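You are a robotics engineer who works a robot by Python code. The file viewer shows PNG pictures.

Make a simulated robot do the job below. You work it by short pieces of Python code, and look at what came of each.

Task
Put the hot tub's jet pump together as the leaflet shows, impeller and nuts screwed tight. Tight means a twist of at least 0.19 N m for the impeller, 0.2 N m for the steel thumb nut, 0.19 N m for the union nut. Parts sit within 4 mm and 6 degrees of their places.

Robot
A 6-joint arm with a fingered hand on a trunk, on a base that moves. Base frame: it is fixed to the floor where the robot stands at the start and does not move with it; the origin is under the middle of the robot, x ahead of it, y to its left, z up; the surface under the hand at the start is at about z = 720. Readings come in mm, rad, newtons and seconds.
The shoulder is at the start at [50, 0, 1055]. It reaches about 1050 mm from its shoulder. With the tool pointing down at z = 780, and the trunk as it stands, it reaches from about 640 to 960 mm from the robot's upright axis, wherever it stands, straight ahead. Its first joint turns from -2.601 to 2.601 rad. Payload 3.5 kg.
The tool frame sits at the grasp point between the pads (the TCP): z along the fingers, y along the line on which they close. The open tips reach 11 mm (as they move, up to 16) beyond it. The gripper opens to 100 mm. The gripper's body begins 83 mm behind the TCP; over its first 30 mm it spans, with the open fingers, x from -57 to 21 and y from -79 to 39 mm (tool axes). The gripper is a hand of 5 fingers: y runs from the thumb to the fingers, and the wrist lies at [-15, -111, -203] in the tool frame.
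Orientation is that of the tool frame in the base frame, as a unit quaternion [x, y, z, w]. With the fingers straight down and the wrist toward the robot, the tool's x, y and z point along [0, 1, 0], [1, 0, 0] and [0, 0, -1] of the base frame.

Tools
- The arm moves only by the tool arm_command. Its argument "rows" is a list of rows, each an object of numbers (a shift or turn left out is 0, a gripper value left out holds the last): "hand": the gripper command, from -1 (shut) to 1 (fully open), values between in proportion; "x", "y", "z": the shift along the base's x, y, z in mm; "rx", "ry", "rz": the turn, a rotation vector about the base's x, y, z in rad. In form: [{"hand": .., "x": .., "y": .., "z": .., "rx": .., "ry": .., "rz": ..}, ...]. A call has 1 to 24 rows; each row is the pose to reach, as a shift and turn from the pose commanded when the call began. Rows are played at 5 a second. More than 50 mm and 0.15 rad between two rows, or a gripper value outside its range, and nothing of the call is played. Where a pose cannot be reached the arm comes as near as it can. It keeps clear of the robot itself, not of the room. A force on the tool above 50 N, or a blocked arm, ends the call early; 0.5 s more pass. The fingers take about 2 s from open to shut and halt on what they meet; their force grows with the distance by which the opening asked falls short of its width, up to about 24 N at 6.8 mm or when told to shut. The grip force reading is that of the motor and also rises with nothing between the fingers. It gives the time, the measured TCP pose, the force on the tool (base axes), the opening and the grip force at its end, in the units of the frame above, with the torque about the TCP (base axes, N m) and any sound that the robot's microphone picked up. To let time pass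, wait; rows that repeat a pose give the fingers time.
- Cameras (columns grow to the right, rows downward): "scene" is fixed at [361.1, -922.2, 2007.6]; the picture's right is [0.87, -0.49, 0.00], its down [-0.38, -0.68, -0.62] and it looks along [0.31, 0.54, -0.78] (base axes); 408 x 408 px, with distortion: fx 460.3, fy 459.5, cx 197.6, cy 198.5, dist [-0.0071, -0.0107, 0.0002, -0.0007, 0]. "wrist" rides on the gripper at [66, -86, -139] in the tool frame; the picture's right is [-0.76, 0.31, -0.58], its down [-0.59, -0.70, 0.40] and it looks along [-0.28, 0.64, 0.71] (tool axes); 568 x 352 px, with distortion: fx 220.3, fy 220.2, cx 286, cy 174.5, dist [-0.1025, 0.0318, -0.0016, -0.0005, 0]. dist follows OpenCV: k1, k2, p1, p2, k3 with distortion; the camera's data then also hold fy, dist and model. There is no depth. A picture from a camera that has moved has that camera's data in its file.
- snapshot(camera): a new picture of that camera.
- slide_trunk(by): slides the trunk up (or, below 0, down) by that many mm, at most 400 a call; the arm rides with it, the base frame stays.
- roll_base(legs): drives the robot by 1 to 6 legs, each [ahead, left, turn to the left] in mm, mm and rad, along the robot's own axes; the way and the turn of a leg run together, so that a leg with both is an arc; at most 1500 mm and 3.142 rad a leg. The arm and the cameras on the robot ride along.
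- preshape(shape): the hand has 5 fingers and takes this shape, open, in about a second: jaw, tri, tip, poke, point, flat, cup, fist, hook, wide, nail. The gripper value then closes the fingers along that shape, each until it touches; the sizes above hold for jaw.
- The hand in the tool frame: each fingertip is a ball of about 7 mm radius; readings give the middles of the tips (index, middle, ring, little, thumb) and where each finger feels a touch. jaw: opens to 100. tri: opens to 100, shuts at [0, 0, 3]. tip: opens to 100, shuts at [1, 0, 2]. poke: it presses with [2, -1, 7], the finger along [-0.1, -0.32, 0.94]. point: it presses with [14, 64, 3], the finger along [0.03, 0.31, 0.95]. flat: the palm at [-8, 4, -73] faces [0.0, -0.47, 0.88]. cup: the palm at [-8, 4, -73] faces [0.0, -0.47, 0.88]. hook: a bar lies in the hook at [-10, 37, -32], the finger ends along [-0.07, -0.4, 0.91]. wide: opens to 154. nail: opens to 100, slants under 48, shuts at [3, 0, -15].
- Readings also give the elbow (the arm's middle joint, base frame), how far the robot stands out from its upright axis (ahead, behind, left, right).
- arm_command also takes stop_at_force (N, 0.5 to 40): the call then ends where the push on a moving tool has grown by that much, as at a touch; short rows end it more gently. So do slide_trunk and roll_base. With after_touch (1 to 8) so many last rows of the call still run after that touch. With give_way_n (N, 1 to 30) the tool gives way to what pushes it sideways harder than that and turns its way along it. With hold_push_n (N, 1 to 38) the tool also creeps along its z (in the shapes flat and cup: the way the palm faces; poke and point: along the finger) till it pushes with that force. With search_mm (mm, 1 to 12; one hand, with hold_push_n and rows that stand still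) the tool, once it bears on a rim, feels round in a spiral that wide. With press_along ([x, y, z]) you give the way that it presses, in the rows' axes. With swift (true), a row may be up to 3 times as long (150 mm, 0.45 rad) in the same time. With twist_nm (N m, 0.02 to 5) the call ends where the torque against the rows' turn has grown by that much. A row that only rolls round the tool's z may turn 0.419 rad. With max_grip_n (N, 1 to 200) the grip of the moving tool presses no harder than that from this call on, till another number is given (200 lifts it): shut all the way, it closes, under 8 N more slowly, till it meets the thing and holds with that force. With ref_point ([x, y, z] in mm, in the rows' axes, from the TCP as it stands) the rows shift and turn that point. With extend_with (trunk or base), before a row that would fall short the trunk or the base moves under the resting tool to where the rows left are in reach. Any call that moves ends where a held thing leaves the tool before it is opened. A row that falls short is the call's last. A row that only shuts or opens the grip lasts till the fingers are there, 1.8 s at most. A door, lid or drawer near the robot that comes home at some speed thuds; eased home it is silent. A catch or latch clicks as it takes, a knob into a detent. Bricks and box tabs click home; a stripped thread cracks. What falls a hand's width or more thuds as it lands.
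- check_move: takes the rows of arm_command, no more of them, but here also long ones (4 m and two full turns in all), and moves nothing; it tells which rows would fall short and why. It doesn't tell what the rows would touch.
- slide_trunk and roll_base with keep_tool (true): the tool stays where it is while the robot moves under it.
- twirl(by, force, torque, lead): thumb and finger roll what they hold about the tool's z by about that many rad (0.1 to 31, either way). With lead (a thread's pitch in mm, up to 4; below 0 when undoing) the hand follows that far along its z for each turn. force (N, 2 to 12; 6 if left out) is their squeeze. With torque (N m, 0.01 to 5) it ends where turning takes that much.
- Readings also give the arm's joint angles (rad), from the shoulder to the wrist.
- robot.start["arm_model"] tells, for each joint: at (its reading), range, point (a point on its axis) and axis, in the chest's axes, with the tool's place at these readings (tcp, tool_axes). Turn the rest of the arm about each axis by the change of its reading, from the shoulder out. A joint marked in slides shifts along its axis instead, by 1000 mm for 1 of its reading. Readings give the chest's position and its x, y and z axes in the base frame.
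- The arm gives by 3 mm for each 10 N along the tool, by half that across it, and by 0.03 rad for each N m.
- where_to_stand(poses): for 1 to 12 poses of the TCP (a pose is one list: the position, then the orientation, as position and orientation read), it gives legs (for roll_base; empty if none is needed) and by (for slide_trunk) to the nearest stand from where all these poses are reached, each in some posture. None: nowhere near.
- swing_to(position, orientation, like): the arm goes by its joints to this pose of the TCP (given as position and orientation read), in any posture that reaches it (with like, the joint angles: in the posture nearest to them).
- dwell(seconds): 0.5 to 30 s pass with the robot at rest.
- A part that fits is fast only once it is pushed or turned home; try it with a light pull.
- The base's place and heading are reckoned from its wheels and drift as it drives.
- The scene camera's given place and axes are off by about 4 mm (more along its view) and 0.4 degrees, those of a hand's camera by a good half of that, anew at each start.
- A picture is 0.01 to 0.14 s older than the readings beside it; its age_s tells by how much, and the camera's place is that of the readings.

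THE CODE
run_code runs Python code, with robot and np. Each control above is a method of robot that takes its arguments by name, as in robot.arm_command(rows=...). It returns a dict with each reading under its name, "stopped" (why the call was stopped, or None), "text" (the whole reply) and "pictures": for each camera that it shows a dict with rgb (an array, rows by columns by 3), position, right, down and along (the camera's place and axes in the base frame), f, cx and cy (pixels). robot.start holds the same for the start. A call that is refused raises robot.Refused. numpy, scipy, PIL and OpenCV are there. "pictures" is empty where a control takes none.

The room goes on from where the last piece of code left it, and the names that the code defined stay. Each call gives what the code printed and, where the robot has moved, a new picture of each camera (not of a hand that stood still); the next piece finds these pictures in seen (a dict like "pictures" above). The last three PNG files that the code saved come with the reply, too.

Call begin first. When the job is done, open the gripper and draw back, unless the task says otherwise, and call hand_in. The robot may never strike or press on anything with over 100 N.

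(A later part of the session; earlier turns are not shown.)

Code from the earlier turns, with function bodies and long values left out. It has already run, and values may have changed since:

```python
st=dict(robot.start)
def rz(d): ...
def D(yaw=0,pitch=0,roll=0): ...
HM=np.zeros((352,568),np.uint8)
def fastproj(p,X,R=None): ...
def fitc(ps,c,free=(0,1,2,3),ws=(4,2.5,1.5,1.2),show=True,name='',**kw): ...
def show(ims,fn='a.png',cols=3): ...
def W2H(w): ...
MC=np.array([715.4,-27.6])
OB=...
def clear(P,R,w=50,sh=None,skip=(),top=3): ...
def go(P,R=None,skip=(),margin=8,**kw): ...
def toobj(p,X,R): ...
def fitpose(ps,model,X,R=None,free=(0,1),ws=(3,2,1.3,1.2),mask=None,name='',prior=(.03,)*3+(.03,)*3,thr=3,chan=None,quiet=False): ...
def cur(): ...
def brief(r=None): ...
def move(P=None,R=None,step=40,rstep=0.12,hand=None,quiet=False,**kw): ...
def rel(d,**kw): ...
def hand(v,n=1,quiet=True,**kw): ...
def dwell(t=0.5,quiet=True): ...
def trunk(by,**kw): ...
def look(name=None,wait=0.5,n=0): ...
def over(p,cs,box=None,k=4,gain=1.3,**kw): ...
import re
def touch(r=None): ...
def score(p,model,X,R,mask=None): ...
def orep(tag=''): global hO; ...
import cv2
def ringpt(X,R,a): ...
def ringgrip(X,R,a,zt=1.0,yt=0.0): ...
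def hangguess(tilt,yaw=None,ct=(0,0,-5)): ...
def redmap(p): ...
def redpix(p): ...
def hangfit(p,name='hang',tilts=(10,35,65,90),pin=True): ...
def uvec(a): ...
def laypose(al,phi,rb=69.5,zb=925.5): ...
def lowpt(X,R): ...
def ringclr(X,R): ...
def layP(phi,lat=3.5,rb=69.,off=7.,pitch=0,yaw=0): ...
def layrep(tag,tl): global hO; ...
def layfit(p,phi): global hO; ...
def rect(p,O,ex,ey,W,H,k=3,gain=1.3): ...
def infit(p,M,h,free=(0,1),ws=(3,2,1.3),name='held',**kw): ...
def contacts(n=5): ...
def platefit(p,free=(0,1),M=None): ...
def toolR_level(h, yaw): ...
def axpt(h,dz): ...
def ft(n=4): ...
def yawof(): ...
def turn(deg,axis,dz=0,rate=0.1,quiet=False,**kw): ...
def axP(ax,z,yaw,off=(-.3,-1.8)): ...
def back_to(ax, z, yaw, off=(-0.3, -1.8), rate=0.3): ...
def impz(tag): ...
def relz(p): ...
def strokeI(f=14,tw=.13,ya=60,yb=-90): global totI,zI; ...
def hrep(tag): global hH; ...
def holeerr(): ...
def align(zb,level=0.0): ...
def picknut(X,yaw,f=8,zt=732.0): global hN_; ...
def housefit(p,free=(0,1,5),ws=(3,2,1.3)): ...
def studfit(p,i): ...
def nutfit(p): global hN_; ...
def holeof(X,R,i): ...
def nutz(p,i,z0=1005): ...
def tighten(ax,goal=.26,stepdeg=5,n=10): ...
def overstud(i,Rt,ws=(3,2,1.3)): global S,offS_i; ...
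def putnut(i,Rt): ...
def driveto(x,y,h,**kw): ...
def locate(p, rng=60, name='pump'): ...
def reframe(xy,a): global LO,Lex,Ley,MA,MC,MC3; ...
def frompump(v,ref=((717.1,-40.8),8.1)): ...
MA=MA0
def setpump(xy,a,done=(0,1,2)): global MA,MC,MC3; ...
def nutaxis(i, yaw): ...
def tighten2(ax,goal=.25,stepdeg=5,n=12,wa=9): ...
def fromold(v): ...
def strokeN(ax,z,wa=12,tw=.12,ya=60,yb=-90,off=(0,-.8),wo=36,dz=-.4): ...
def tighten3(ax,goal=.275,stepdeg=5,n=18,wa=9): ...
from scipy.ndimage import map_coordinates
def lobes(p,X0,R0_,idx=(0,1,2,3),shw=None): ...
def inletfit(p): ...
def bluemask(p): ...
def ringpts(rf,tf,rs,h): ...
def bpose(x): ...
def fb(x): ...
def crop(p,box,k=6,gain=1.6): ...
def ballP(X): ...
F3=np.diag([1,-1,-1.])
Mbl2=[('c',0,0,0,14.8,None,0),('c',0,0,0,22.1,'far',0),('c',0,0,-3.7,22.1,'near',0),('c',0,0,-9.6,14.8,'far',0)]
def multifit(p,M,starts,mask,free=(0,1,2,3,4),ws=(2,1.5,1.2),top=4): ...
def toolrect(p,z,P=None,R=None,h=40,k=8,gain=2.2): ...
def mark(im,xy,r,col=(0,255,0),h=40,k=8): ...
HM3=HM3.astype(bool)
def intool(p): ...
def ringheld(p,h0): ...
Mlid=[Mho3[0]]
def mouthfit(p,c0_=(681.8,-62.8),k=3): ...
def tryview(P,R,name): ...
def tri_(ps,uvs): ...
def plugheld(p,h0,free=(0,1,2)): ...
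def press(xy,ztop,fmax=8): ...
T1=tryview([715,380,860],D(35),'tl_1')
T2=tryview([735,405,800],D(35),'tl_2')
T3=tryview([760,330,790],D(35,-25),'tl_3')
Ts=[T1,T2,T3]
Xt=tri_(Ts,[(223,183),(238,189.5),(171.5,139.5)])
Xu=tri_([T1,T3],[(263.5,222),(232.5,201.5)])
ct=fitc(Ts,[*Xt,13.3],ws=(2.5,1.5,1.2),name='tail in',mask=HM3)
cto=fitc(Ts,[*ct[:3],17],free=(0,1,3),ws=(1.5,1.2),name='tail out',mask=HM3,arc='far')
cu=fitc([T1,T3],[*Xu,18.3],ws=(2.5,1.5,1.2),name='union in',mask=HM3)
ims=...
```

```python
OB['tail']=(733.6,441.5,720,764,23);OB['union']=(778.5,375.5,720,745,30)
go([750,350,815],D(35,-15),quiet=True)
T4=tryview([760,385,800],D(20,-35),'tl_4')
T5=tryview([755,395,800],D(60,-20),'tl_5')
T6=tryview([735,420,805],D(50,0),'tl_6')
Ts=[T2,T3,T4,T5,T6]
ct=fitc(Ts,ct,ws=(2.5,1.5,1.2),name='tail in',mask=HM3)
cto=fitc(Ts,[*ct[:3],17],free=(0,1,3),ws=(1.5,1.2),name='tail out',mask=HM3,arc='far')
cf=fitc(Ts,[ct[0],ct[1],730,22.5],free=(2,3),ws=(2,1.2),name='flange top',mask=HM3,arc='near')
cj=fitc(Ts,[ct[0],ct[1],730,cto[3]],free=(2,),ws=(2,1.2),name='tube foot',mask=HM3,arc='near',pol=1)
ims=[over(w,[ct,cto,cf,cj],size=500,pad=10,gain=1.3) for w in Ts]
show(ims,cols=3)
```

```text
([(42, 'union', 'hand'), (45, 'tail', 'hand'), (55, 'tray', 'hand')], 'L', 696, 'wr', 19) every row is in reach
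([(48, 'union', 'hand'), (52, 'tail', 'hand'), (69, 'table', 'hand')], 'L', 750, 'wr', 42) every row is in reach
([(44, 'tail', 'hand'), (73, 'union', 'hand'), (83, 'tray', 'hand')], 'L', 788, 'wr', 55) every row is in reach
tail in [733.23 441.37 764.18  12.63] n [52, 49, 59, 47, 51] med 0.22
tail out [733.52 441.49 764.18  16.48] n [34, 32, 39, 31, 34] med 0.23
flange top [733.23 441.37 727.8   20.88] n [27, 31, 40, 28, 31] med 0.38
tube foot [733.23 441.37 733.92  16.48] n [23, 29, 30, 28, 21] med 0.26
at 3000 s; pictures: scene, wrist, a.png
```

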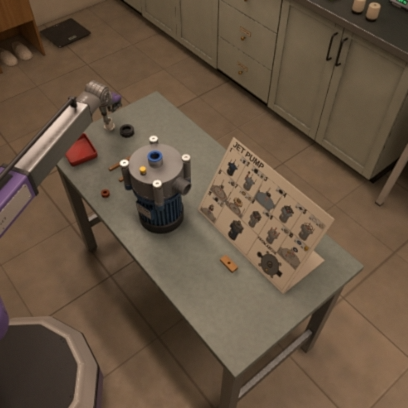

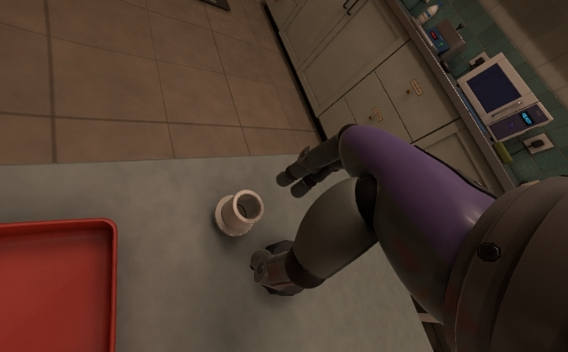

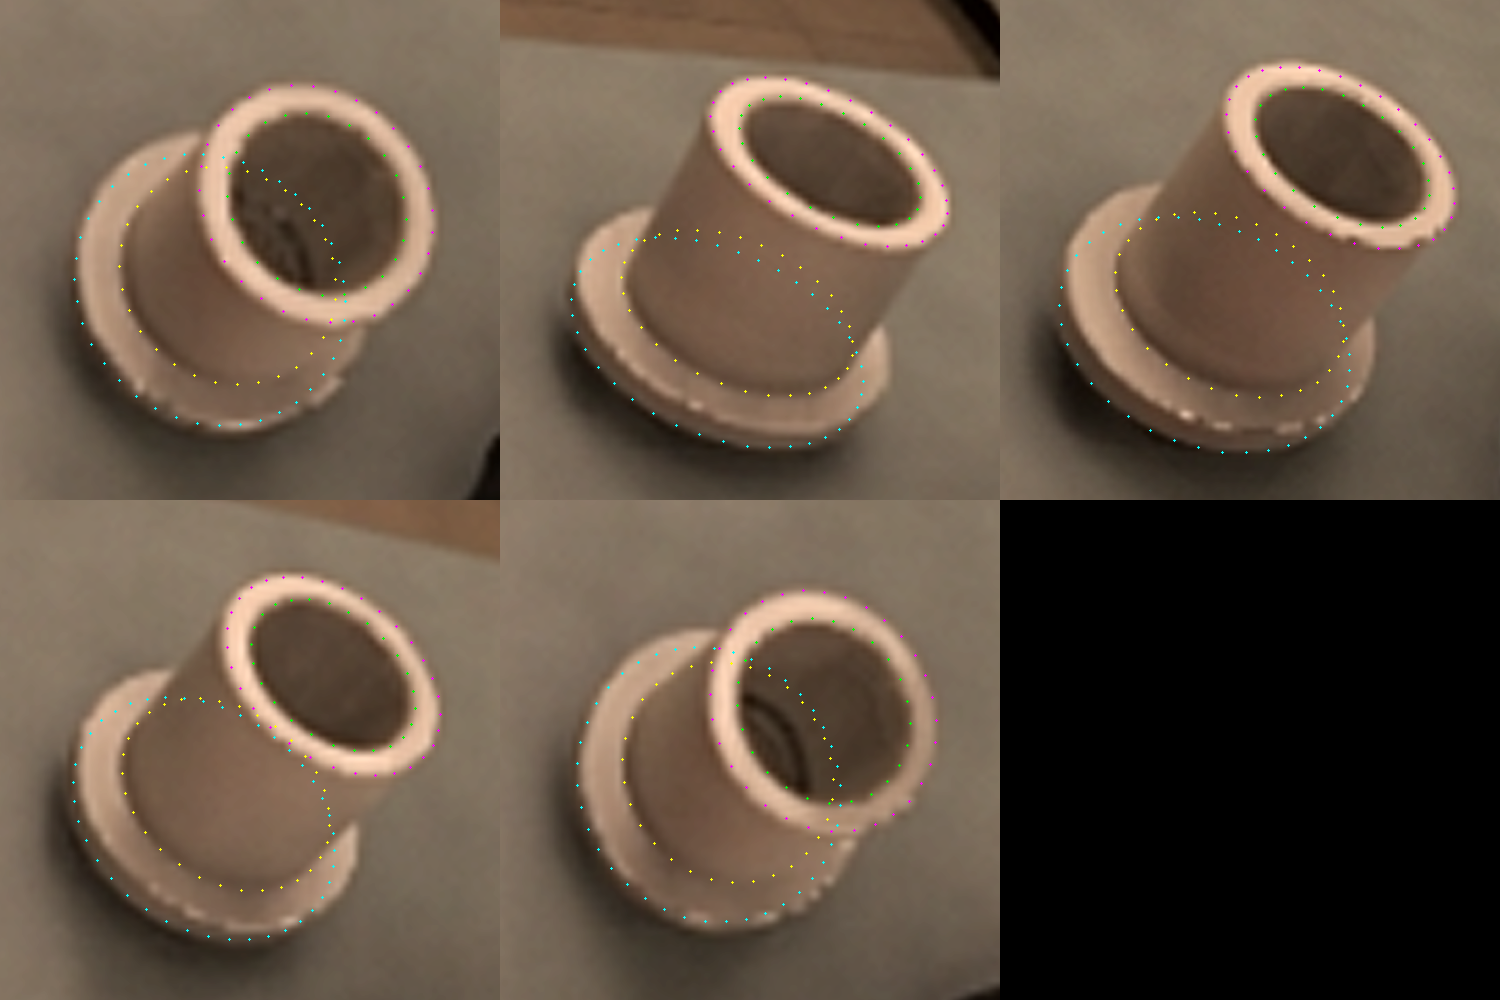

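```python
Mtl=[('c',0,0,0,12.6,None,0),('c',0,0,0,16.5,'far',0),('c',0,0,-30.2,22.3,'near',0),('c',0,0,-30.2,16.5,'near',0)]
Xt=np.array([733.3,441.4,764.1]);ywt=38
P,R=axP(Xt,795,ywt,off=(0,.4));go(P,R,quiet=True,skip=('tail',));hand(W2H(46),3)
P[2]=778;move(P,R,step=8,quiet=True)
p=look('tl_7');Xq,_=fitpose(p,Mtl[:2],Xt,free=(0,1),ws=(3,2,1.3),mask=HM3,name='tail')
im0=over(p,[(*Xq,12.6),(*Xq,16.5),(Xq[0],Xq[1],Xq[2]-30.2,22.3)],size=600,pad=20)
P,R=axP(Xq,755.5,ywt,off=(0,.4));r=move(P,R,step=4,stop_at_force=3)
if not r['stopped']:
    hand(W2H(35),2,max_grip_n=8);r=hand(W2H(25),5,max_grip_n=8,quiet=False);r=dwell(.5);brief(r)
p=look('tl_8',wait=0)
show([im0,over(p,[(*Xq,12.6),(*Xq,16.5),(Xq[0],Xq[1],Xq[2]-30.2,22.3)],size=600,pad=20)])
```

```text
tail X [733.49 441.64 764.1 ] axis [0. 0.] yaw 0.0 n [114] med 0.14
P [733.  441.4 755.6] ypr [38. -0.  0.] F [-0.1, 0.1, -0.3] M [0.0, 0.0, -0.04] w 45.7 g 0.1 stops so far: 1
P [732.8 441.5 755.7] ypr [38.  -0.   0.1] F [0.7, 0.0, -0.1] M [0.02, -0.02, 0.02] w 27.6 g 7.9 mean force: [-0.04, 0.17, 0.21] | touch: [[6.9, 15.4, 4.8], [-7.4, 15.9, 3.1], -, -, [-0.9, -15.5, 3.9]] | stops so far: 1
P [732.8 441.5 755.7] ypr [38.  -0.1  0.1] F [0.5, -0.7, -0.2] M [-0.01, 0.01, -0.03] w 27.6 g 8.1 mean force: [0.03, -0.05, 0.43] | touch: [[6.7, 15.2, 3.4], [-8.1, 15.8, 3.5], -, -, [-1.3, -15.8, 3.3]] | stops so far: 1
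at 3009 s; pictures: scene, wrist, a.png
```

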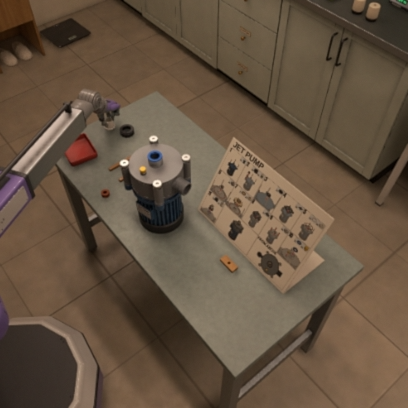

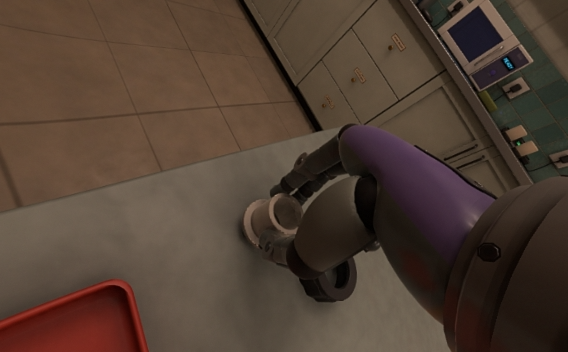

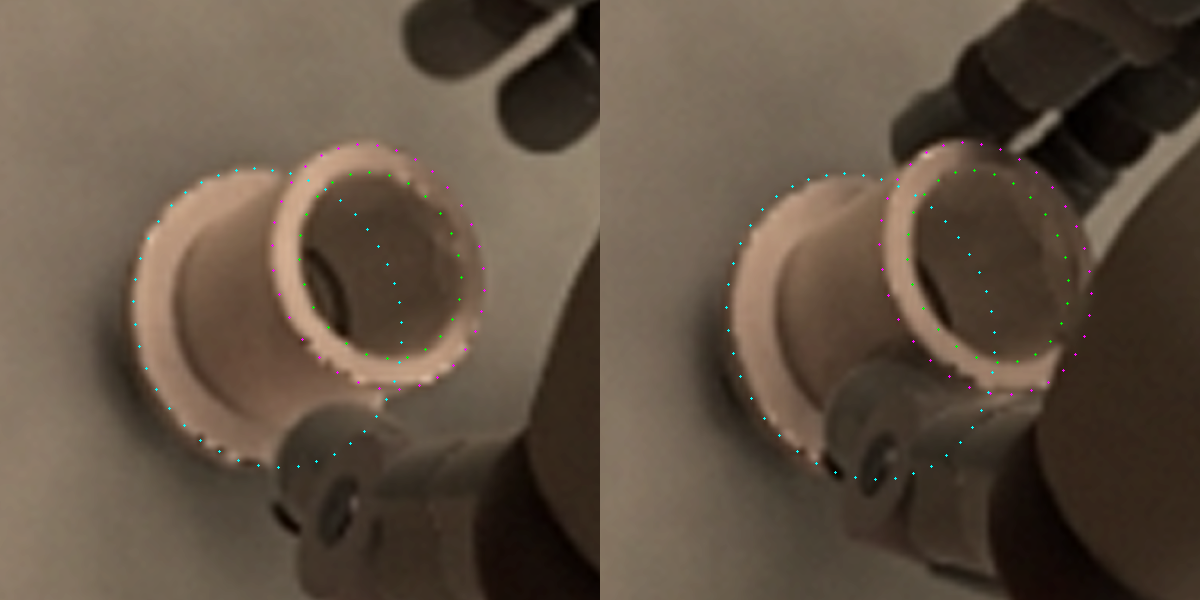

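```python
HM5=np.zeros(HM.shape,np.uint8);cv2.fillPoly(HM5,[np.array([[257,238],[262,229],[272,226],[282,232],[296,234],[303,208],[330,190],[400,190],[400,300],[257,300]])],1);HM5=HM5.astype(bool)
Mtl2=[('c',0,0,0,12.6,'near',0),('c',0,0,0,16.5,'near',0),('c',0,0,-30.2,22.3,None,0),('c',0,0,-30.2,16.5,'near',0),('c',0,0,0,16.5,'far',0)]
def tailheld(p,h0=(-.4,.6,-8.4),free=(0,1,3,4),R_=None):
    o=intool(p);X,Rr=fitpose(o,Mtl2,F3@np.array(h0,float),np.eye(3) if R_ is None else R_,free=free,ws=(2,1.5,1.2,1.2),mask=HM5,quiet=True,prior=(.01,)*6)
    tip=F3@(X+Rr@[0,0,-44.3]);print('tail top',(F3@X).round(2),'tilt',(Rr[:2,2]*57.3).round(1),'spigot end',tip.round(2),score(o,Mtl2,X,Rr,HM5));return F3@X,Rr,tip
tailheld(p)
rel([0,0,15],step=4,quiet=True);pa=look('tl_9');print(touch());tailheld(pa);dwell(2);pb=look('tl_10');ht=tailheld(pb);tailheld(pb,free=(0,1,2,3,4))
o=intool(pb);oo=toobj(o,F3@ht[0],ht[1]);show([over(oo,[(0,0,0,12.6),(0,0,0,16.5),(0,0,-30.2,22.3),(0,0,-30.2,16.5)],size=700,pad=12,gain=1.6)])
```

```text
tail top [-0.74  1.46 -8.4 ] tilt [ 1.5 -0.8] spigot end [-1.86  0.86 35.88] 156
[[6.7, 15.4, 4.7], [-8.4, 16.3, 2.9], -, -, [-1.5, -14.8, 2.9]]
tail top [-0.76  1.45 -8.4 ] tilt [ 1.3 -0.7] spigot end [-1.77  0.92 35.89] 156
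tail top [-0.77  1.44 -8.4 ] tilt [ 1.2 -0.7] spigot end [-1.73  0.9  35.89] 157
tail top [ -0.14   0.31 -10.18] tilt [ 1.5 -0.6] spigot end [-1.34 -0.15 34.1 ] 168
at 3014 s; pictures: scene, wrist, a.png
```

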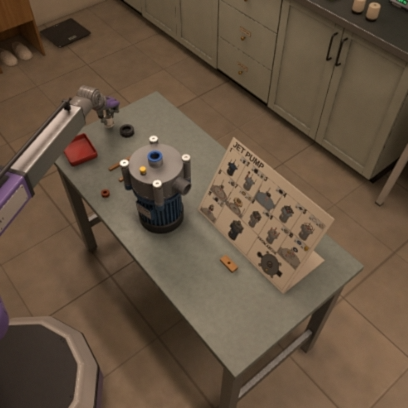

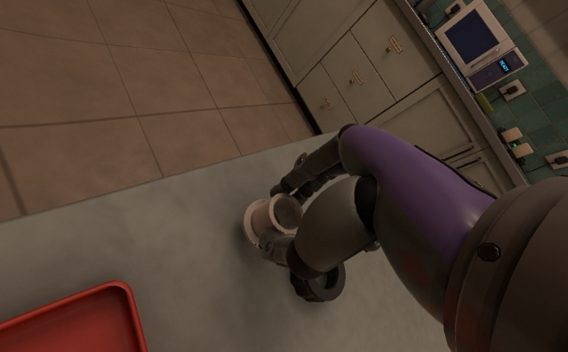

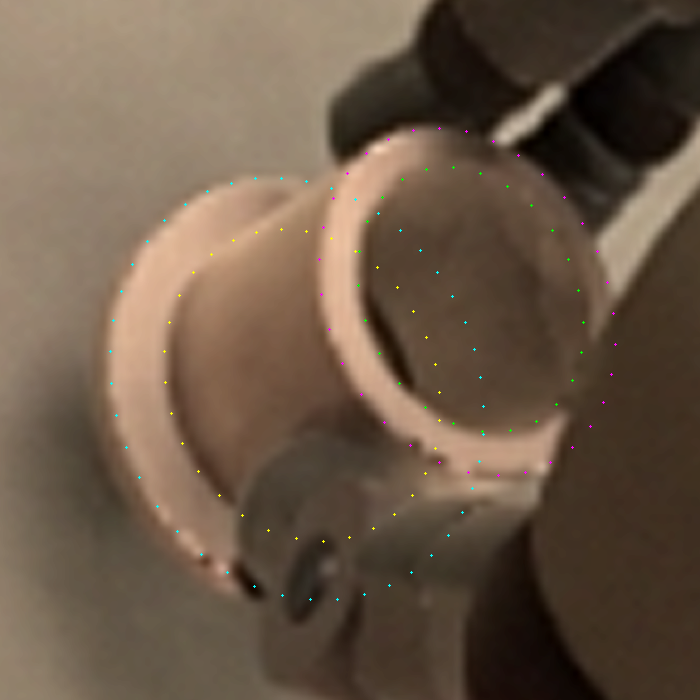

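```python
go([715,400,900],D(35),quiet=True,step=25,skip=('tail',));OB.pop('tail')
go([690,260,1115],D(30),quiet=True,step=30)
go([690,-90,1115],D(MA),quiet=True,step=30)
trunk(60,keep_tool=True)
go([692,-92,1080],D(MA),quiet=True,step=12);print(touch())
p=look('tl_11');ht=tailheld(p)
def whitemask(p):
    m=np.zeros(HM.shape,np.uint8);cv2.fillPoly(m,[np.array([[241,222],[245,208],[256,198],[270,196],[278,191],[296,196],[304,214],[300,236],[262,250],[248,240]])],1);return m.astype(bool)
WM=whitemask(p)|HM3|HM5
Xs,_=fitpose(p,Mbl2[:3],[681.2,-62.8,1024.2],free=(0,1),ws=(3,2,1.3,1.2),mask=WM,name='ring')
lid=fitpose(p,Mlid,[*MC,992.3],rz(MA),free=(0,1,2),ws=(3,2,1.3),mask=HM|WM,name='lid',prior=(.003,)*6)[0]
show([over(p,[(*Xs,22.1),(*Xs,14.8)],size=800,pad=35,gain=1.6)])
```

```text
P [ 690.8  -90.  1114.1] ypr [18.1  0.2 -0.1] F [1.0, 0.0, -0.3] M [0.01, 0.01, 0.03] w 26.9 g 7.6 touch: [[7.1, 14.6, 3.6], [-8.2, 15.8, 3.1], -, -, [-0.2, -15.8, 2.9]] | stops so far: 1
chest [-31.1, -109.8, 1067.8]
[[7.0, 15.0, 4.6], [-7.6, 15.5, 3.1], -, -, [-0.7, -15.1, 3.3]]
tail top [-1.46  1.06 -8.4 ] tilt [-0.6 -1.2] spigot end [-0.96  0.16 35.89] 166
ring X [ 681.39  -63.48 1024.2 ] axis [0. 0.] yaw 0.0 n [153] med 0.11
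lid X [682.52 -63.58 990.64] axis [0. 0.] yaw 17.9 n [135] med 0.15
at 3025 s; pictures: scene, wrist, a.png
```

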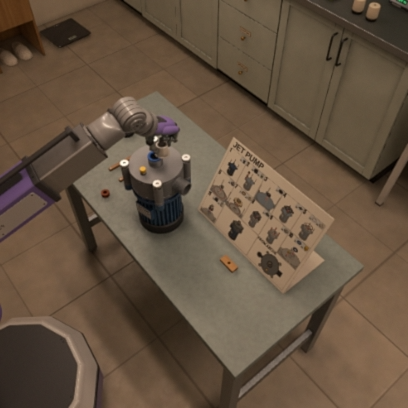

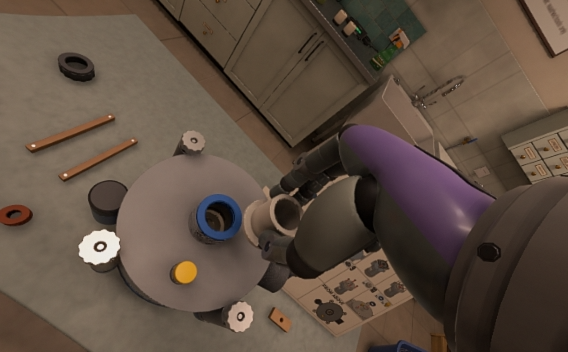

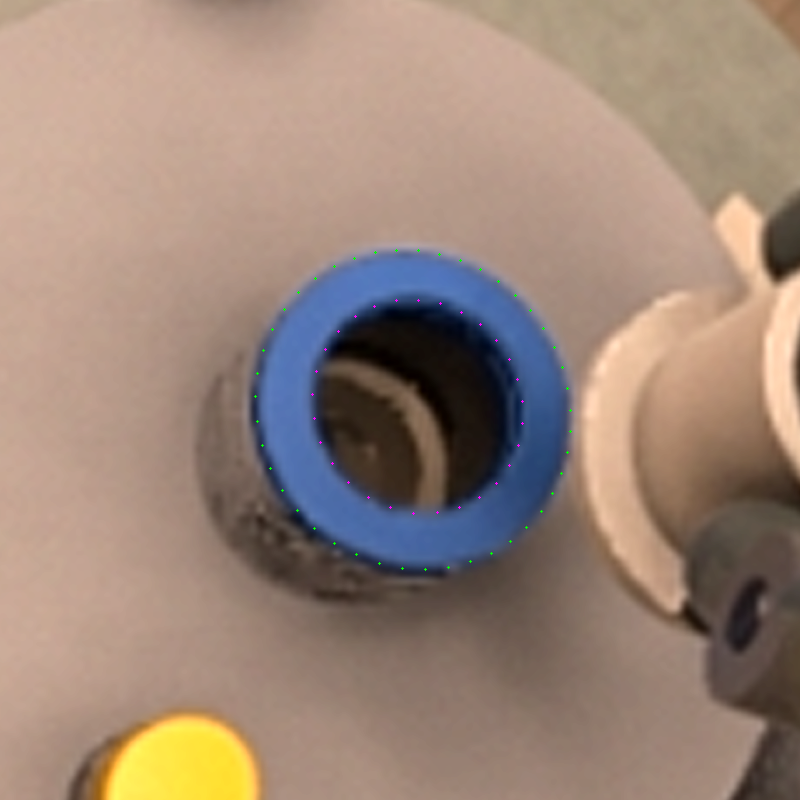

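```python
offt=(-1.1,.2);AXi=np.array([681.6,-63.5])
P,R=axP(AXi,1076,MA,off=offt);move(P,R,step=8,quiet=True)
P[2]=1064.5;move(P,R,step=4,stop_at_force=2)
p=look('tl_12');ht=tailheld(p)
lid=fitpose(p,Mlid,[*MC,992.3],rz(MA),free=(0,1,2),ws=(3,2,1.3),mask=HM|WM,name='lid',prior=(.003,)*6)[0]
Xs,_=fitpose(p,Mbl2[:3],[*AXi,1024.2],free=(0,1),ws=(2,1.3,1.2),mask=cv2.erode(WM.astype(np.uint8),np.ones((3,3),np.uint8))>0,name='ring')
Xe=cur()[0]+cur()[1]@ht[2];print('spigot end',Xe)
show([over(p,[(*Xs,22.1),(*Xs,14.8),(*Xe,14.2)],size=800,pad=25,gain=1.6)])
```

```text
P [ 680.9  -62.6 1064.6] ypr [17.9  0.   0. ] F [-0.2, -0.3, 1.1] M [0.02, 0.01, -0.03] w 26.6 g 6.0 touch: [[7.3, 14.0, 4.1], [-8.7, 16.6, 4.1], -, -, [-0.3, -15.7, 3.1]] | stops so far: 1
tail top [-1.8   0.79 -8.4 ] tilt [-0.7 -0.5] spigot end [-1.25  0.36 35.89] 158
lid X [682.34 -63.63 991.51] axis [0. 0.] yaw 17.9 n [112] med 0.12
ring X [ 681.55  -63.46 1024.2 ] axis [0. 0.] yaw 0.0 n [58] med 0.11
spigot end [ 681.62  -63.62 1028.74]
at 3028 s; pictures: scene, wrist, a.png
```

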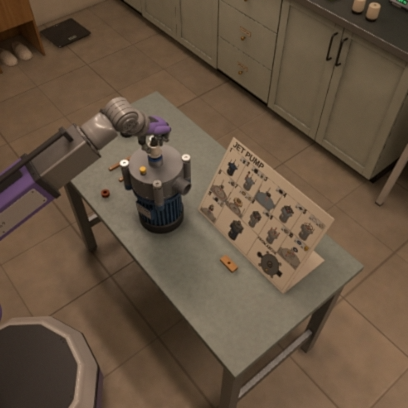

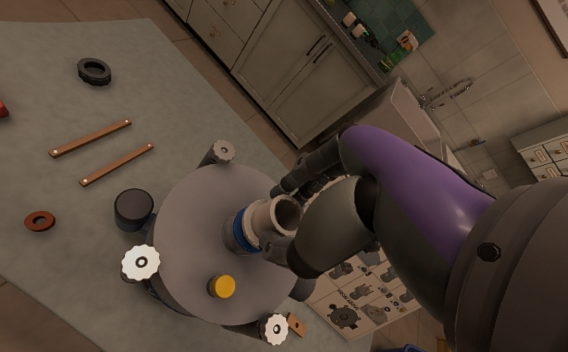

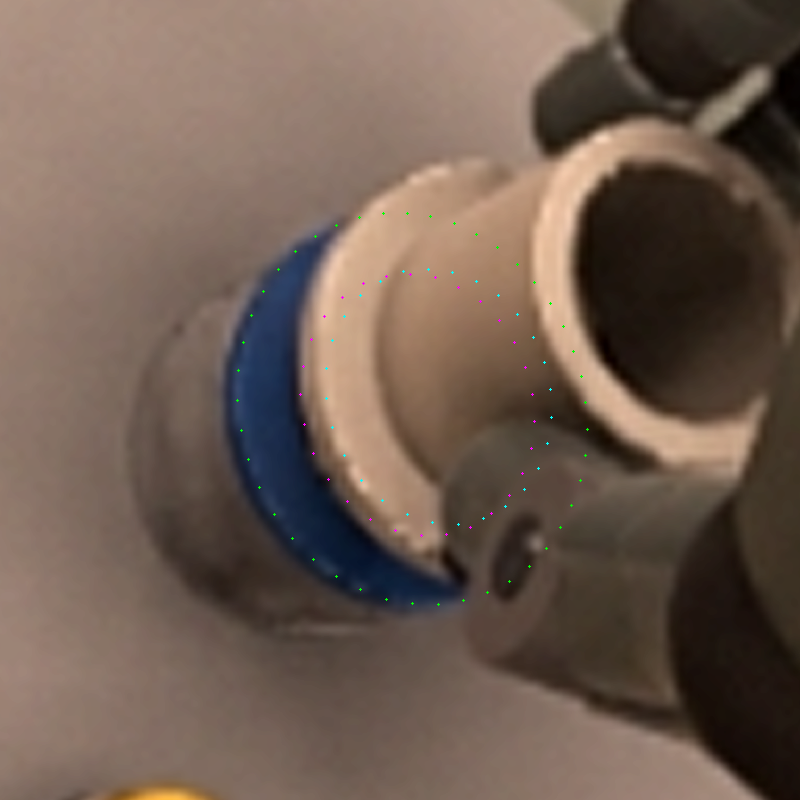

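```python
ims=[]
for z in (1060.5,1058,1055,1052,1050,1048.5):
    P[2]=z;r=move(P,R,step=1,stop_at_force=2,quiet=True);a=ft(1);p=look(f'tl_z{z}',wait=0);print(cur()[0],touch(),re.findall('heard: (.*)',r['text']));h_=tailheld(p,h0=(-1.5,.9,-8.4));ims.append(crop(p,(225,180,310,265),4,1.6))
    if r['stopped'] or a[2]>1.2 or np.abs(h_[1][:2,2]).max()>.06: break
show(ims,cols=3)
```

```text
F [-0.38  0.21 -0.14] M [ 0.02 -0.03  0.01]
[ 680.82  -62.76 1060.82] [[7.1, 13.9, 4.6], [-8.1, 16.4, 3.8], -, -, [-1.3, -15.6, 3.4]] []
tail top [-1.81  0.79 -8.4 ] tilt [-0.7 -0.5] spigot end [-1.29  0.39 35.9 ] 157
F [-0.12 -0.24 -0.21] M [-0.01  0.02  0.  ]
[ 681.37  -62.31 1057.99] [[6.4, 13.9, 4.2], [-8.2, 15.7, 3.1], -, -, [-0.3, -16.1, 3.6]] []
tail top [-1.91  0.34 -8.4 ] tilt [-1.2 -1.4] spigot end [-0.94 -0.74 35.88] 148
F [0.11 0.28 0.41] M [-0.04  0.02 -0.02]
[ 680.95  -62.35 1054.91] [[6.8, 13.2, 2.7], [-8.8, 15.4, 4.1], -, -, [-0.1, -16.0, 2.8]] []
tail top [-0.9  -1.66 -8.4 ] tilt [ 0.7 -0. ] spigot end [-1.45 -1.69 35.9 ] 130
F [-0.46  0.19  1.07] M [0.01 0.02 0.01]
[ 680.92  -62.66 1051.97] [[7.5, 12.9, 4.0], [-8.9, 15.0, 4.8], -, -, [0.1, -16.0, 3.5]] []
tail top [-1.56 -0.51 -8.4 ] tilt [ 0.  -0.3] spigot end [-1.6  -0.78 35.9 ] 147
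F [-0.25 -0.07  1.49] M [0.02 0.02 0.  ]
[ 681.02  -62.57 1050.24] [[6.4, 12.8, 3.3], [-7.8, 14.9, 4.0], -, -, [-0.5, -15.6, 2.3]] []
tail top [-2.83  0.5  -8.4 ] tilt [-0.3 -0.6] spigot end [-2.62  0.07 35.9 ] 136
at 3036 s; pictures: scene, wrist, a.png
```

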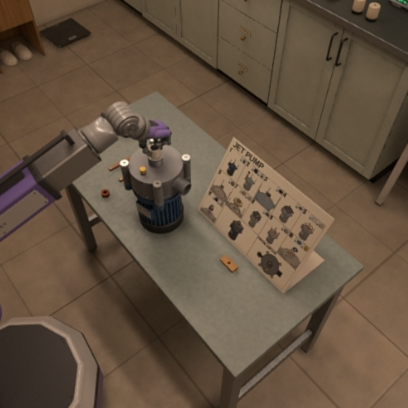

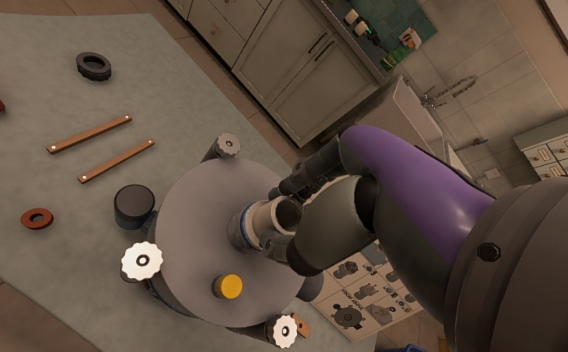

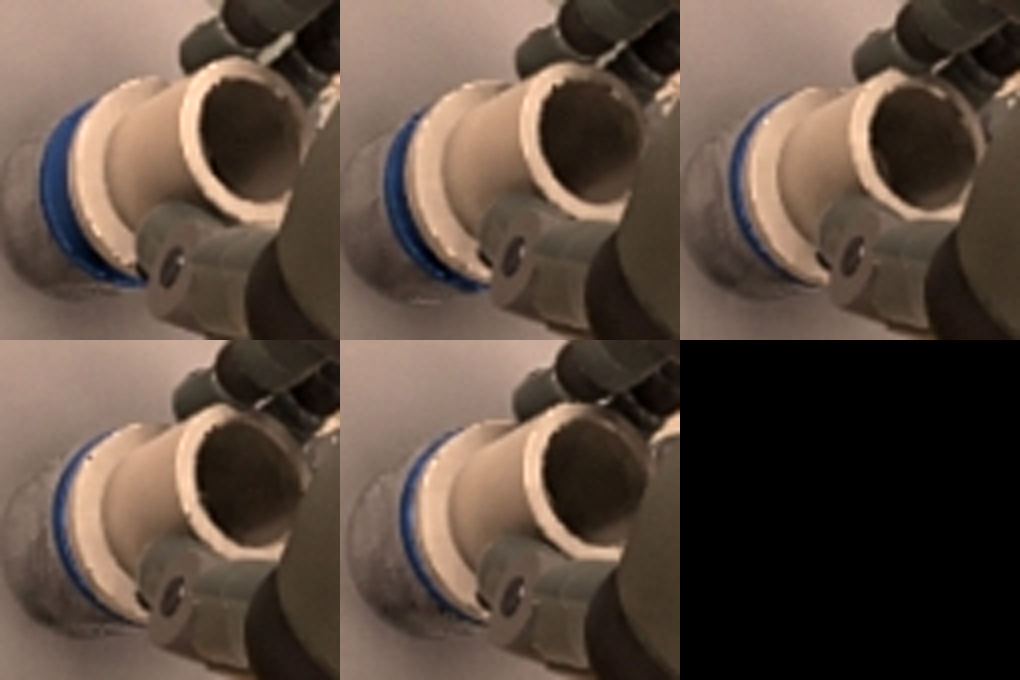

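```python
hand(W2H(50),4,max_grip_n=200,quiet=False);rel([0,0,12],step=4,quiet=True);rel([0,0,30],step=10,quiet=True)
OB['shaft']=(*MC,900,1030,22.5);OB['tail']=(*MC,1020,1059,17)
V5=[]
for dx,dy,z,yw,pt in ((5,-25,1095,MA,0),(15,-45,1088,MA,-30),(25,-25,1088,MA+35,-30)):
    go([MC[0]+dx,MC[1]+dy,z],D(yw,pt),quiet=True,margin=5);V5.append(look(f'tls_{len(V5)}'))
Xq,Rq=fitpose(V5,Mtl,[681.4,-63.2,1058],np.eye(3),free=(0,1,2,3,4),ws=(3,2,1.3,1.2),mask=HM3,name='tail',prior=(.003,)*6)
for v in V5: fitpose(v,Mlid,[*MC,992.3],rz(MA),free=(0,1,2),ws=(3,2,1.3),mask=HM,name='lid',prior=(.003,)*6)
show([over(v,[(*Xq,12.6),(*Xq,16.5),(Xq[0],Xq[1],Xq[2]-30.2,22.3)],size=520,pad=22,gain=1.6) for v in V5],cols=3)
```

```text
P [ 681.1  -62.6 1050.2] ypr [17.9  0.1  0. ] F [-0.8, -0.5, 0.1] M [-0.02, -0.01, 0.01] w 50.2 g 0.0 mean force: [-0.02, 0.15, 0.43] | stops so far: 1
tail X [ 681.83  -64.22 1059.72] axis [0.2 0.3] yaw -0.0 n [189, 182, 206] med 0.26
lid X [681.85 -62.44 991.96] axis [0. 0.] yaw 17.9 n [156] med 0.13
lid X [681.18 -62.96 991.66] axis [0. 0.] yaw 17.9 n [112] med 0.25
lid X [681.26 -62.9  992.16] axis [0. 0.] yaw 17.9 n [121] med 0.13
at 3045 s; pictures: scene, wrist, a.png
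```

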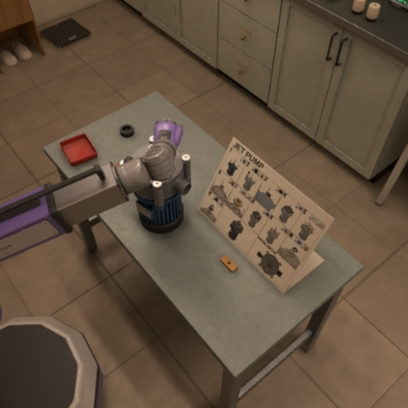

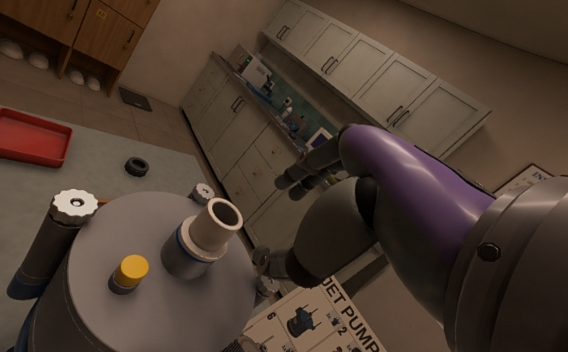

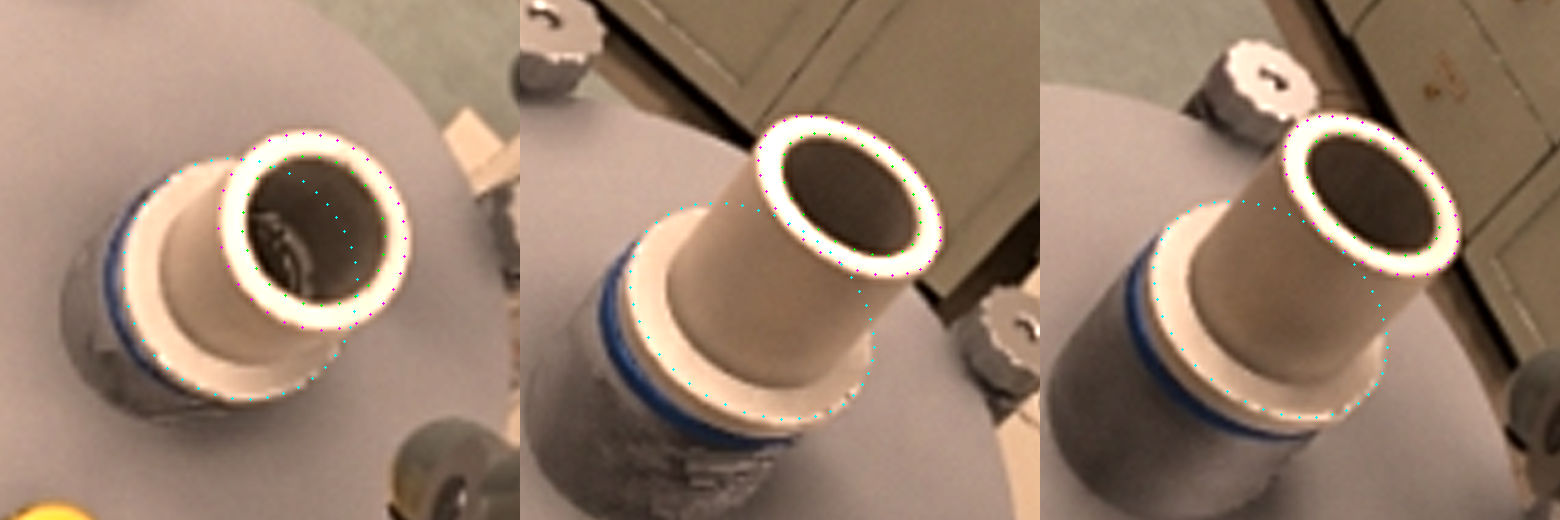

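```python
go([700,-70,1135],D(MA),quiet=True)
go([690,280,1130],D(30),quiet=True)
trunk(-60)
U1=tryview([760,340,830],D(35),'un_1')
U2=tryview([785,330,785],D(35,-28),'un_2')
U3=tryview([780,345,790],D(60,-15),'un_3')
U4=tryview([775,350,785],D(20,0),'un_4')
Us=[U1,U2,U3,U4]
cu=fitc(Us,[778.5,375.5,745,17.8],ws=(3,2,1.5,1.2),name='union in',mask=HM3)
cuo=fitc(Us,[*cu[:3],27.5],free=(0,1,3),ws=(1.5,1.2),name='union out',mask=HM3,arc='far')
show([over(w,[cu,cuo,(cu[0],cu[1],720,29.5)],size=600,pad=8,gain=2.8) for w in Us],cols=2)
```

```text
P [ 688.6  281.7 1070.7] ypr [30.  0. -0.] F [-0.4, 0.1, -0.7] M [-0.02, 0.01, -0.03] w 50.2 g 0.0 stops so far: 1
chest [-29.9, -108.8, 1004.6]
([(88, 'union', 'hand'), (113, 'table', 'hand'), (123, 'tray', 'hand')], 'L', 758, 'wr', 55) every row is in reach
([(47, 'table', 'hand'), (48, 'union', 'hand'), (69, 'cup', 'arm')], 'L', 699, 'wr', 19) every row is in reach
([(55, 'union', 'hand'), (60, 'cup', 'arm'), (63, 'table', 'hand')], 'L', 761, 'wr', 48) every row is in reach
([(43, 'union', 'hand'), (68, 'table', 'hand'), (94, 'tray', 'hand')], 'L', 773, 'wr', 53) every row is in reach
union in [779.54 376.37 744.7   17.69] n [56, 68, 64, 73] med 0.22
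union out [779.21 376.04 744.7   27.88] n [48, 53, 51, 59] med 0.15
at 3060 s; pictures: scene, wrist, a.png
```

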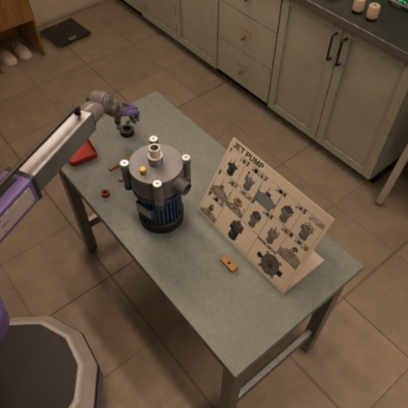

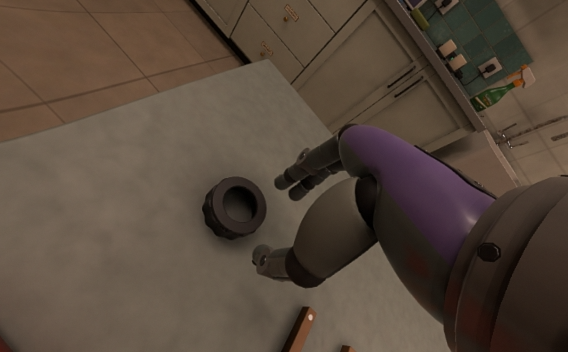

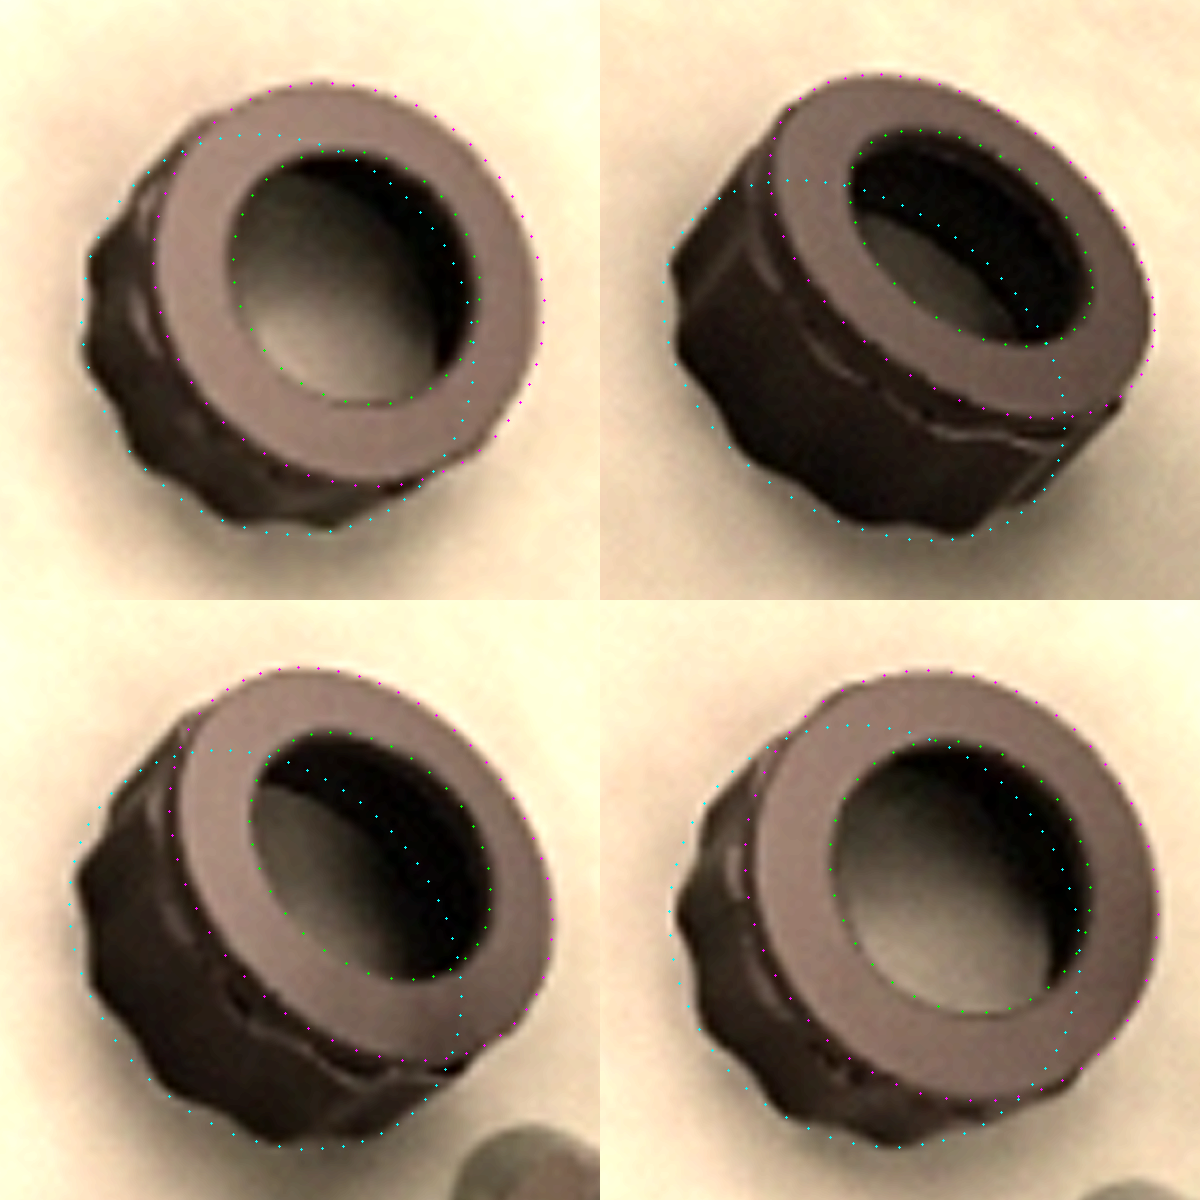

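```python
Xu=np.array([779.4,376.2,744.7])
for w in Us:
    b0=np.degrees(np.arctan2(*(w['position'][:2]-Xu[:2])[[1,0]]));A=np.arange(b0-50,b0+50,1.);rr=np.arange(24,34,.1)
    g=w['rgb'].astype(np.float32).mean(2);E=[]
    for a in A:
        uv=fastproj(w,np.c_[Xu[0]+rr*np.cos(np.radians(a)),Xu[1]+rr*np.sin(np.radians(a)),np.full(len(rr),720.)]);v=map_coordinates(g,[uv[:,1],uv[:,0]],order=3);E.append(rr[np.argmax(np.gradient(v))])
    E=np.array(E);E2=E-np.polyval(np.polyfit(A,E,2),A);z=(E2*np.exp(1j*np.radians(12*A))).mean();print('lobe at',(np.degrees(np.angle(z))/12)%30,'amp',2*abs(z),'mean r',E.mean())
```

```text
lobe at 18.222334167549405 amp 0.7277000522786096 mean r 28.69600000000007
lobe at 18.660188039528578 amp 0.7468191190872139 mean r 27.954000000000054
lobe at 19.669513432930096 amp 0.7074754089475519 mean r 28.078000000000056
lobe at 20.32828348347595 amp 0.7478767933498727 mean r 28.246000000000063
at 3060 s; pictures: none, as the robot has not moved
```

```python
Mun2=[('c',0,0,0,17.7,None,0),('c',0,0,0,27.7,'far',0)]
hand(W2H(70),3,max_grip_n=200)
P,R=axP(Xu,775,34,off=(0,0));go(P,R,quiet=True,skip=('union',))
P[2]=760;move(P,R,step=8,quiet=True)
p=look('un_5');Xq,_=fitpose(p,Mun2,Xu,free=(0,1),ws=(3,2,1.3),mask=HM3,name='union')
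P,R=axP(Xq,737,34,off=(0,0));r=move(P,R,step=4,stop_at_force=3)
if not r['stopped']:
    hand(W2H(61),2,max_grip_n=9);r=hand(W2H(50),6,max_grip_n=9,quiet=False);r=dwell(.5);brief(r);print(st['fingertips'])
pa=look('un_6',wait=0)
rel([0,0,12],step=3);pb=look('un_7');dwell(2);pc=look('un_8');print(touch())
show([crop(x,(225,170,330,275),5,2.6) for x in (pa,pb,pc)])
```

```text
union X [779.38 375.85 744.7 ] axis [0. 0.] yaw 0.0 n [120] med 0.14
P [779.3 375.8 737.2] ypr [34.  0. -0.] F [-0.6, 0.8, -0.2] M [-0.02, -0.04, 0.02] w 69.9 g 0.1 stops so far: 1
P [779.2 375.8 737.4] ypr [34.  0. -0.] F [-0.6, -0.2, 0.5] M [-0.01, -0.01, 0.0] w 55.2 g 8.9 mean force: [-0.01, -0.15, 0.08] | touch: [[7.4, 29.1, 1.7], [-8.4, 29.1, 4.3], -, -, [-0.7, -28.4, 3.5]] | stops so far: 1
P [779.2 375.7 737.5] ypr [34.  0. -0.] F [0.1, -0.4, -0.1] M [0.01, -0.03, 0.02] w 54.8 g 9.2 mean force: [0.2, 0.03, -0.23] | touch: [[7.1, 27.7, 1.8], [-7.9, 27.9, 4.2], -, -, [-0.5, -29.1, 2.7]] | stops so far: 1
[[9.0, 33.0, 4.8], [-9.1, 33.1, 4.4], [-23.2, -18.8, -49.7], [-30.3, -17.9, -58.7], [-0.2, -34.2, 3.4]]
P [779.1 375.7 749.6] ypr [34.   0.1 -0. ] F [0.6, -0.2, 0.1] M [0.0, -0.01, 0.03] w 53.6 g 8.5 touch: [[6.5, 28.0, 2.2], [-7.8, 28.2, 3.6], -, -, [-1.2, -27.9, 3.0]] | stops so far: 1
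[[7.1, 27.8, 2.5], [-8.1, 28.1, 4.0], -, -, [-1.0, -28.2, 2.8]]
at 3074 s; pictures: scene, wrist, a.png
```

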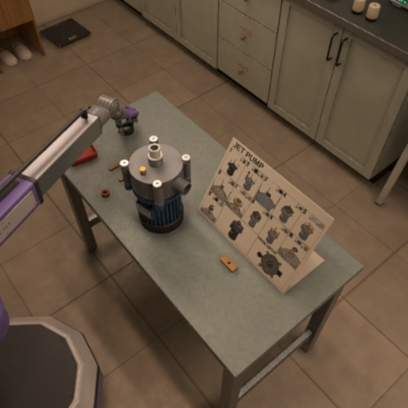

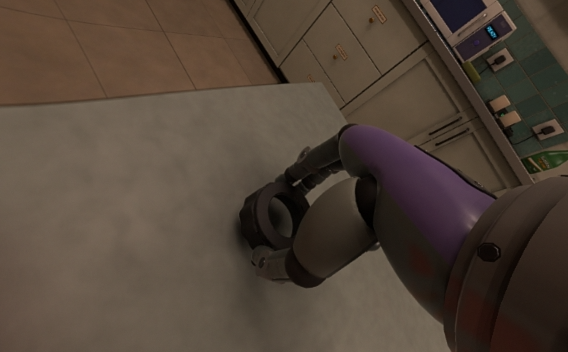

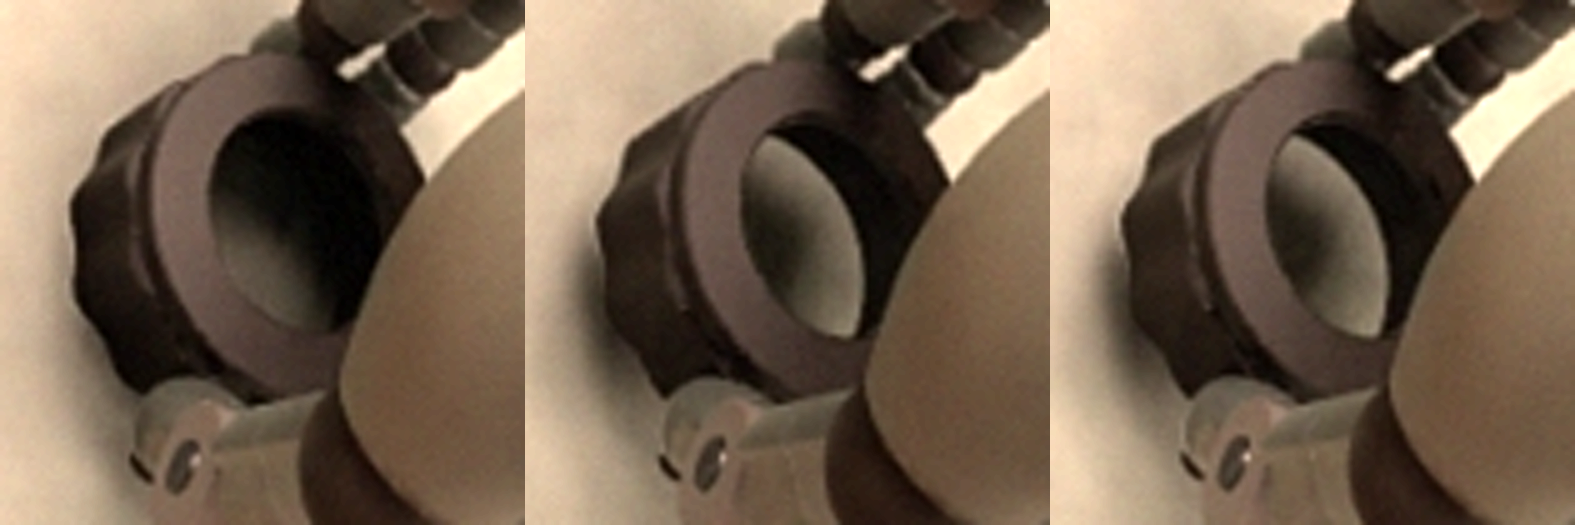

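```python
cb_=fitc(Us,[779.4,376.2,719.8,23],free=(3,),ws=(2.5,1.5,1.2),name='bottom in',mask=HM3,arc='far',pol=-1)
cn_=fitc(Us,[779.4,376.2,744.7,27.5],free=(3,),ws=(1.5,1.2),name='top out near',mask=HM3,arc='near',pol=-1)
HM6=np.zeros(HM.shape,np.uint8);cv2.fillPoly(HM6,[np.array([[250,250],[256,243],[266,243],[275,248],[290,244],[296,226],[302,212],[312,198],[330,190],[400,190],[400,300],[250,300]])],1)
cv2.fillPoly(HM6,[np.array([[272,181],[280,182],[292,188],[304,197],[312,195],[345,165],[330,130],[272,170]])],1);HM6=HM6.astype(bool)
Mun3=[('c',0,0,0,17.7,'near',0),('c',0,0,0,17.7,'far',0),('c',0,0,0,27.7,'far',0),('c',0,0,0,cn_[3],'near',-1),('c',0,0,-24.9,cb_[3],'far',-1)]
def nutheld(p,h0=(-.4,-.3,-7.5),free=(0,1,3,4),M=None):
    M=M or Mun3;o=intool(p);o['rgb']=np.clip(o['rgb'].astype(float)*2,0,255).astype(np.uint8)
    X,Rr=fitpose(o,M,F3@np.array(h0,float),np.eye(3),free=free,ws=(2.5,1.5,1.2,1.2),mask=HM6,quiet=True,prior=(.01,)*6)
    tip=F3@(X+Rr@[0,0,-25]);print('nut top',(F3@X).round(2),'tilt',(Rr[:2,2]*57.3).round(1),'bottom',tip.round(2),score(o,M,X,Rr,HM6));return F3@X,Rr,tip
nutheld(pa);nutheld(pa,free=(0,1,2));nutheld(pb);hn=nutheld(pc);hn=nutheld(pc,free=(0,1,2,3,4))
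oo=toobj(intool(pc),F3@hn[0],hn[1]);show([over(oo,[(0,0,0,17.7),(0,0,0,27.6),(0,0,-24.9,cb_[3]),(0,0,-24.9,29.2)],size=800,pad=6,gain=3)])
```

```text
bottom in [779.4  376.2  719.8   24.41] n [20, 21, 18, 23] med 0.42
top out near [779.4 376.2 744.7  27.3] n [40, 44, 40, 49] med 0.34
nut top [-0.61  1.41 -7.5 ] tilt [-0.1  0.4] bottom [-0.55  1.6  17.5 ] 135
nut top [-0.37  1.09 -8.05] tilt [0. 0.] bottom [-0.37  1.09 16.95] 139
nut top [-1.96  1.01 -7.5 ] tilt [-0.9  0.1] bottom [-1.59  1.06 17.5 ] 138
nut top [-1.77  1.13 -7.5 ] tilt [-0.9  0.1] bottom [-1.36  1.18 17.5 ] 132
nut top [-2.95  2.64 -4.7 ] tilt [-0.4  0.6] bottom [-2.75  2.91 20.29] 140
at 3074 s; pictures: a.png
```

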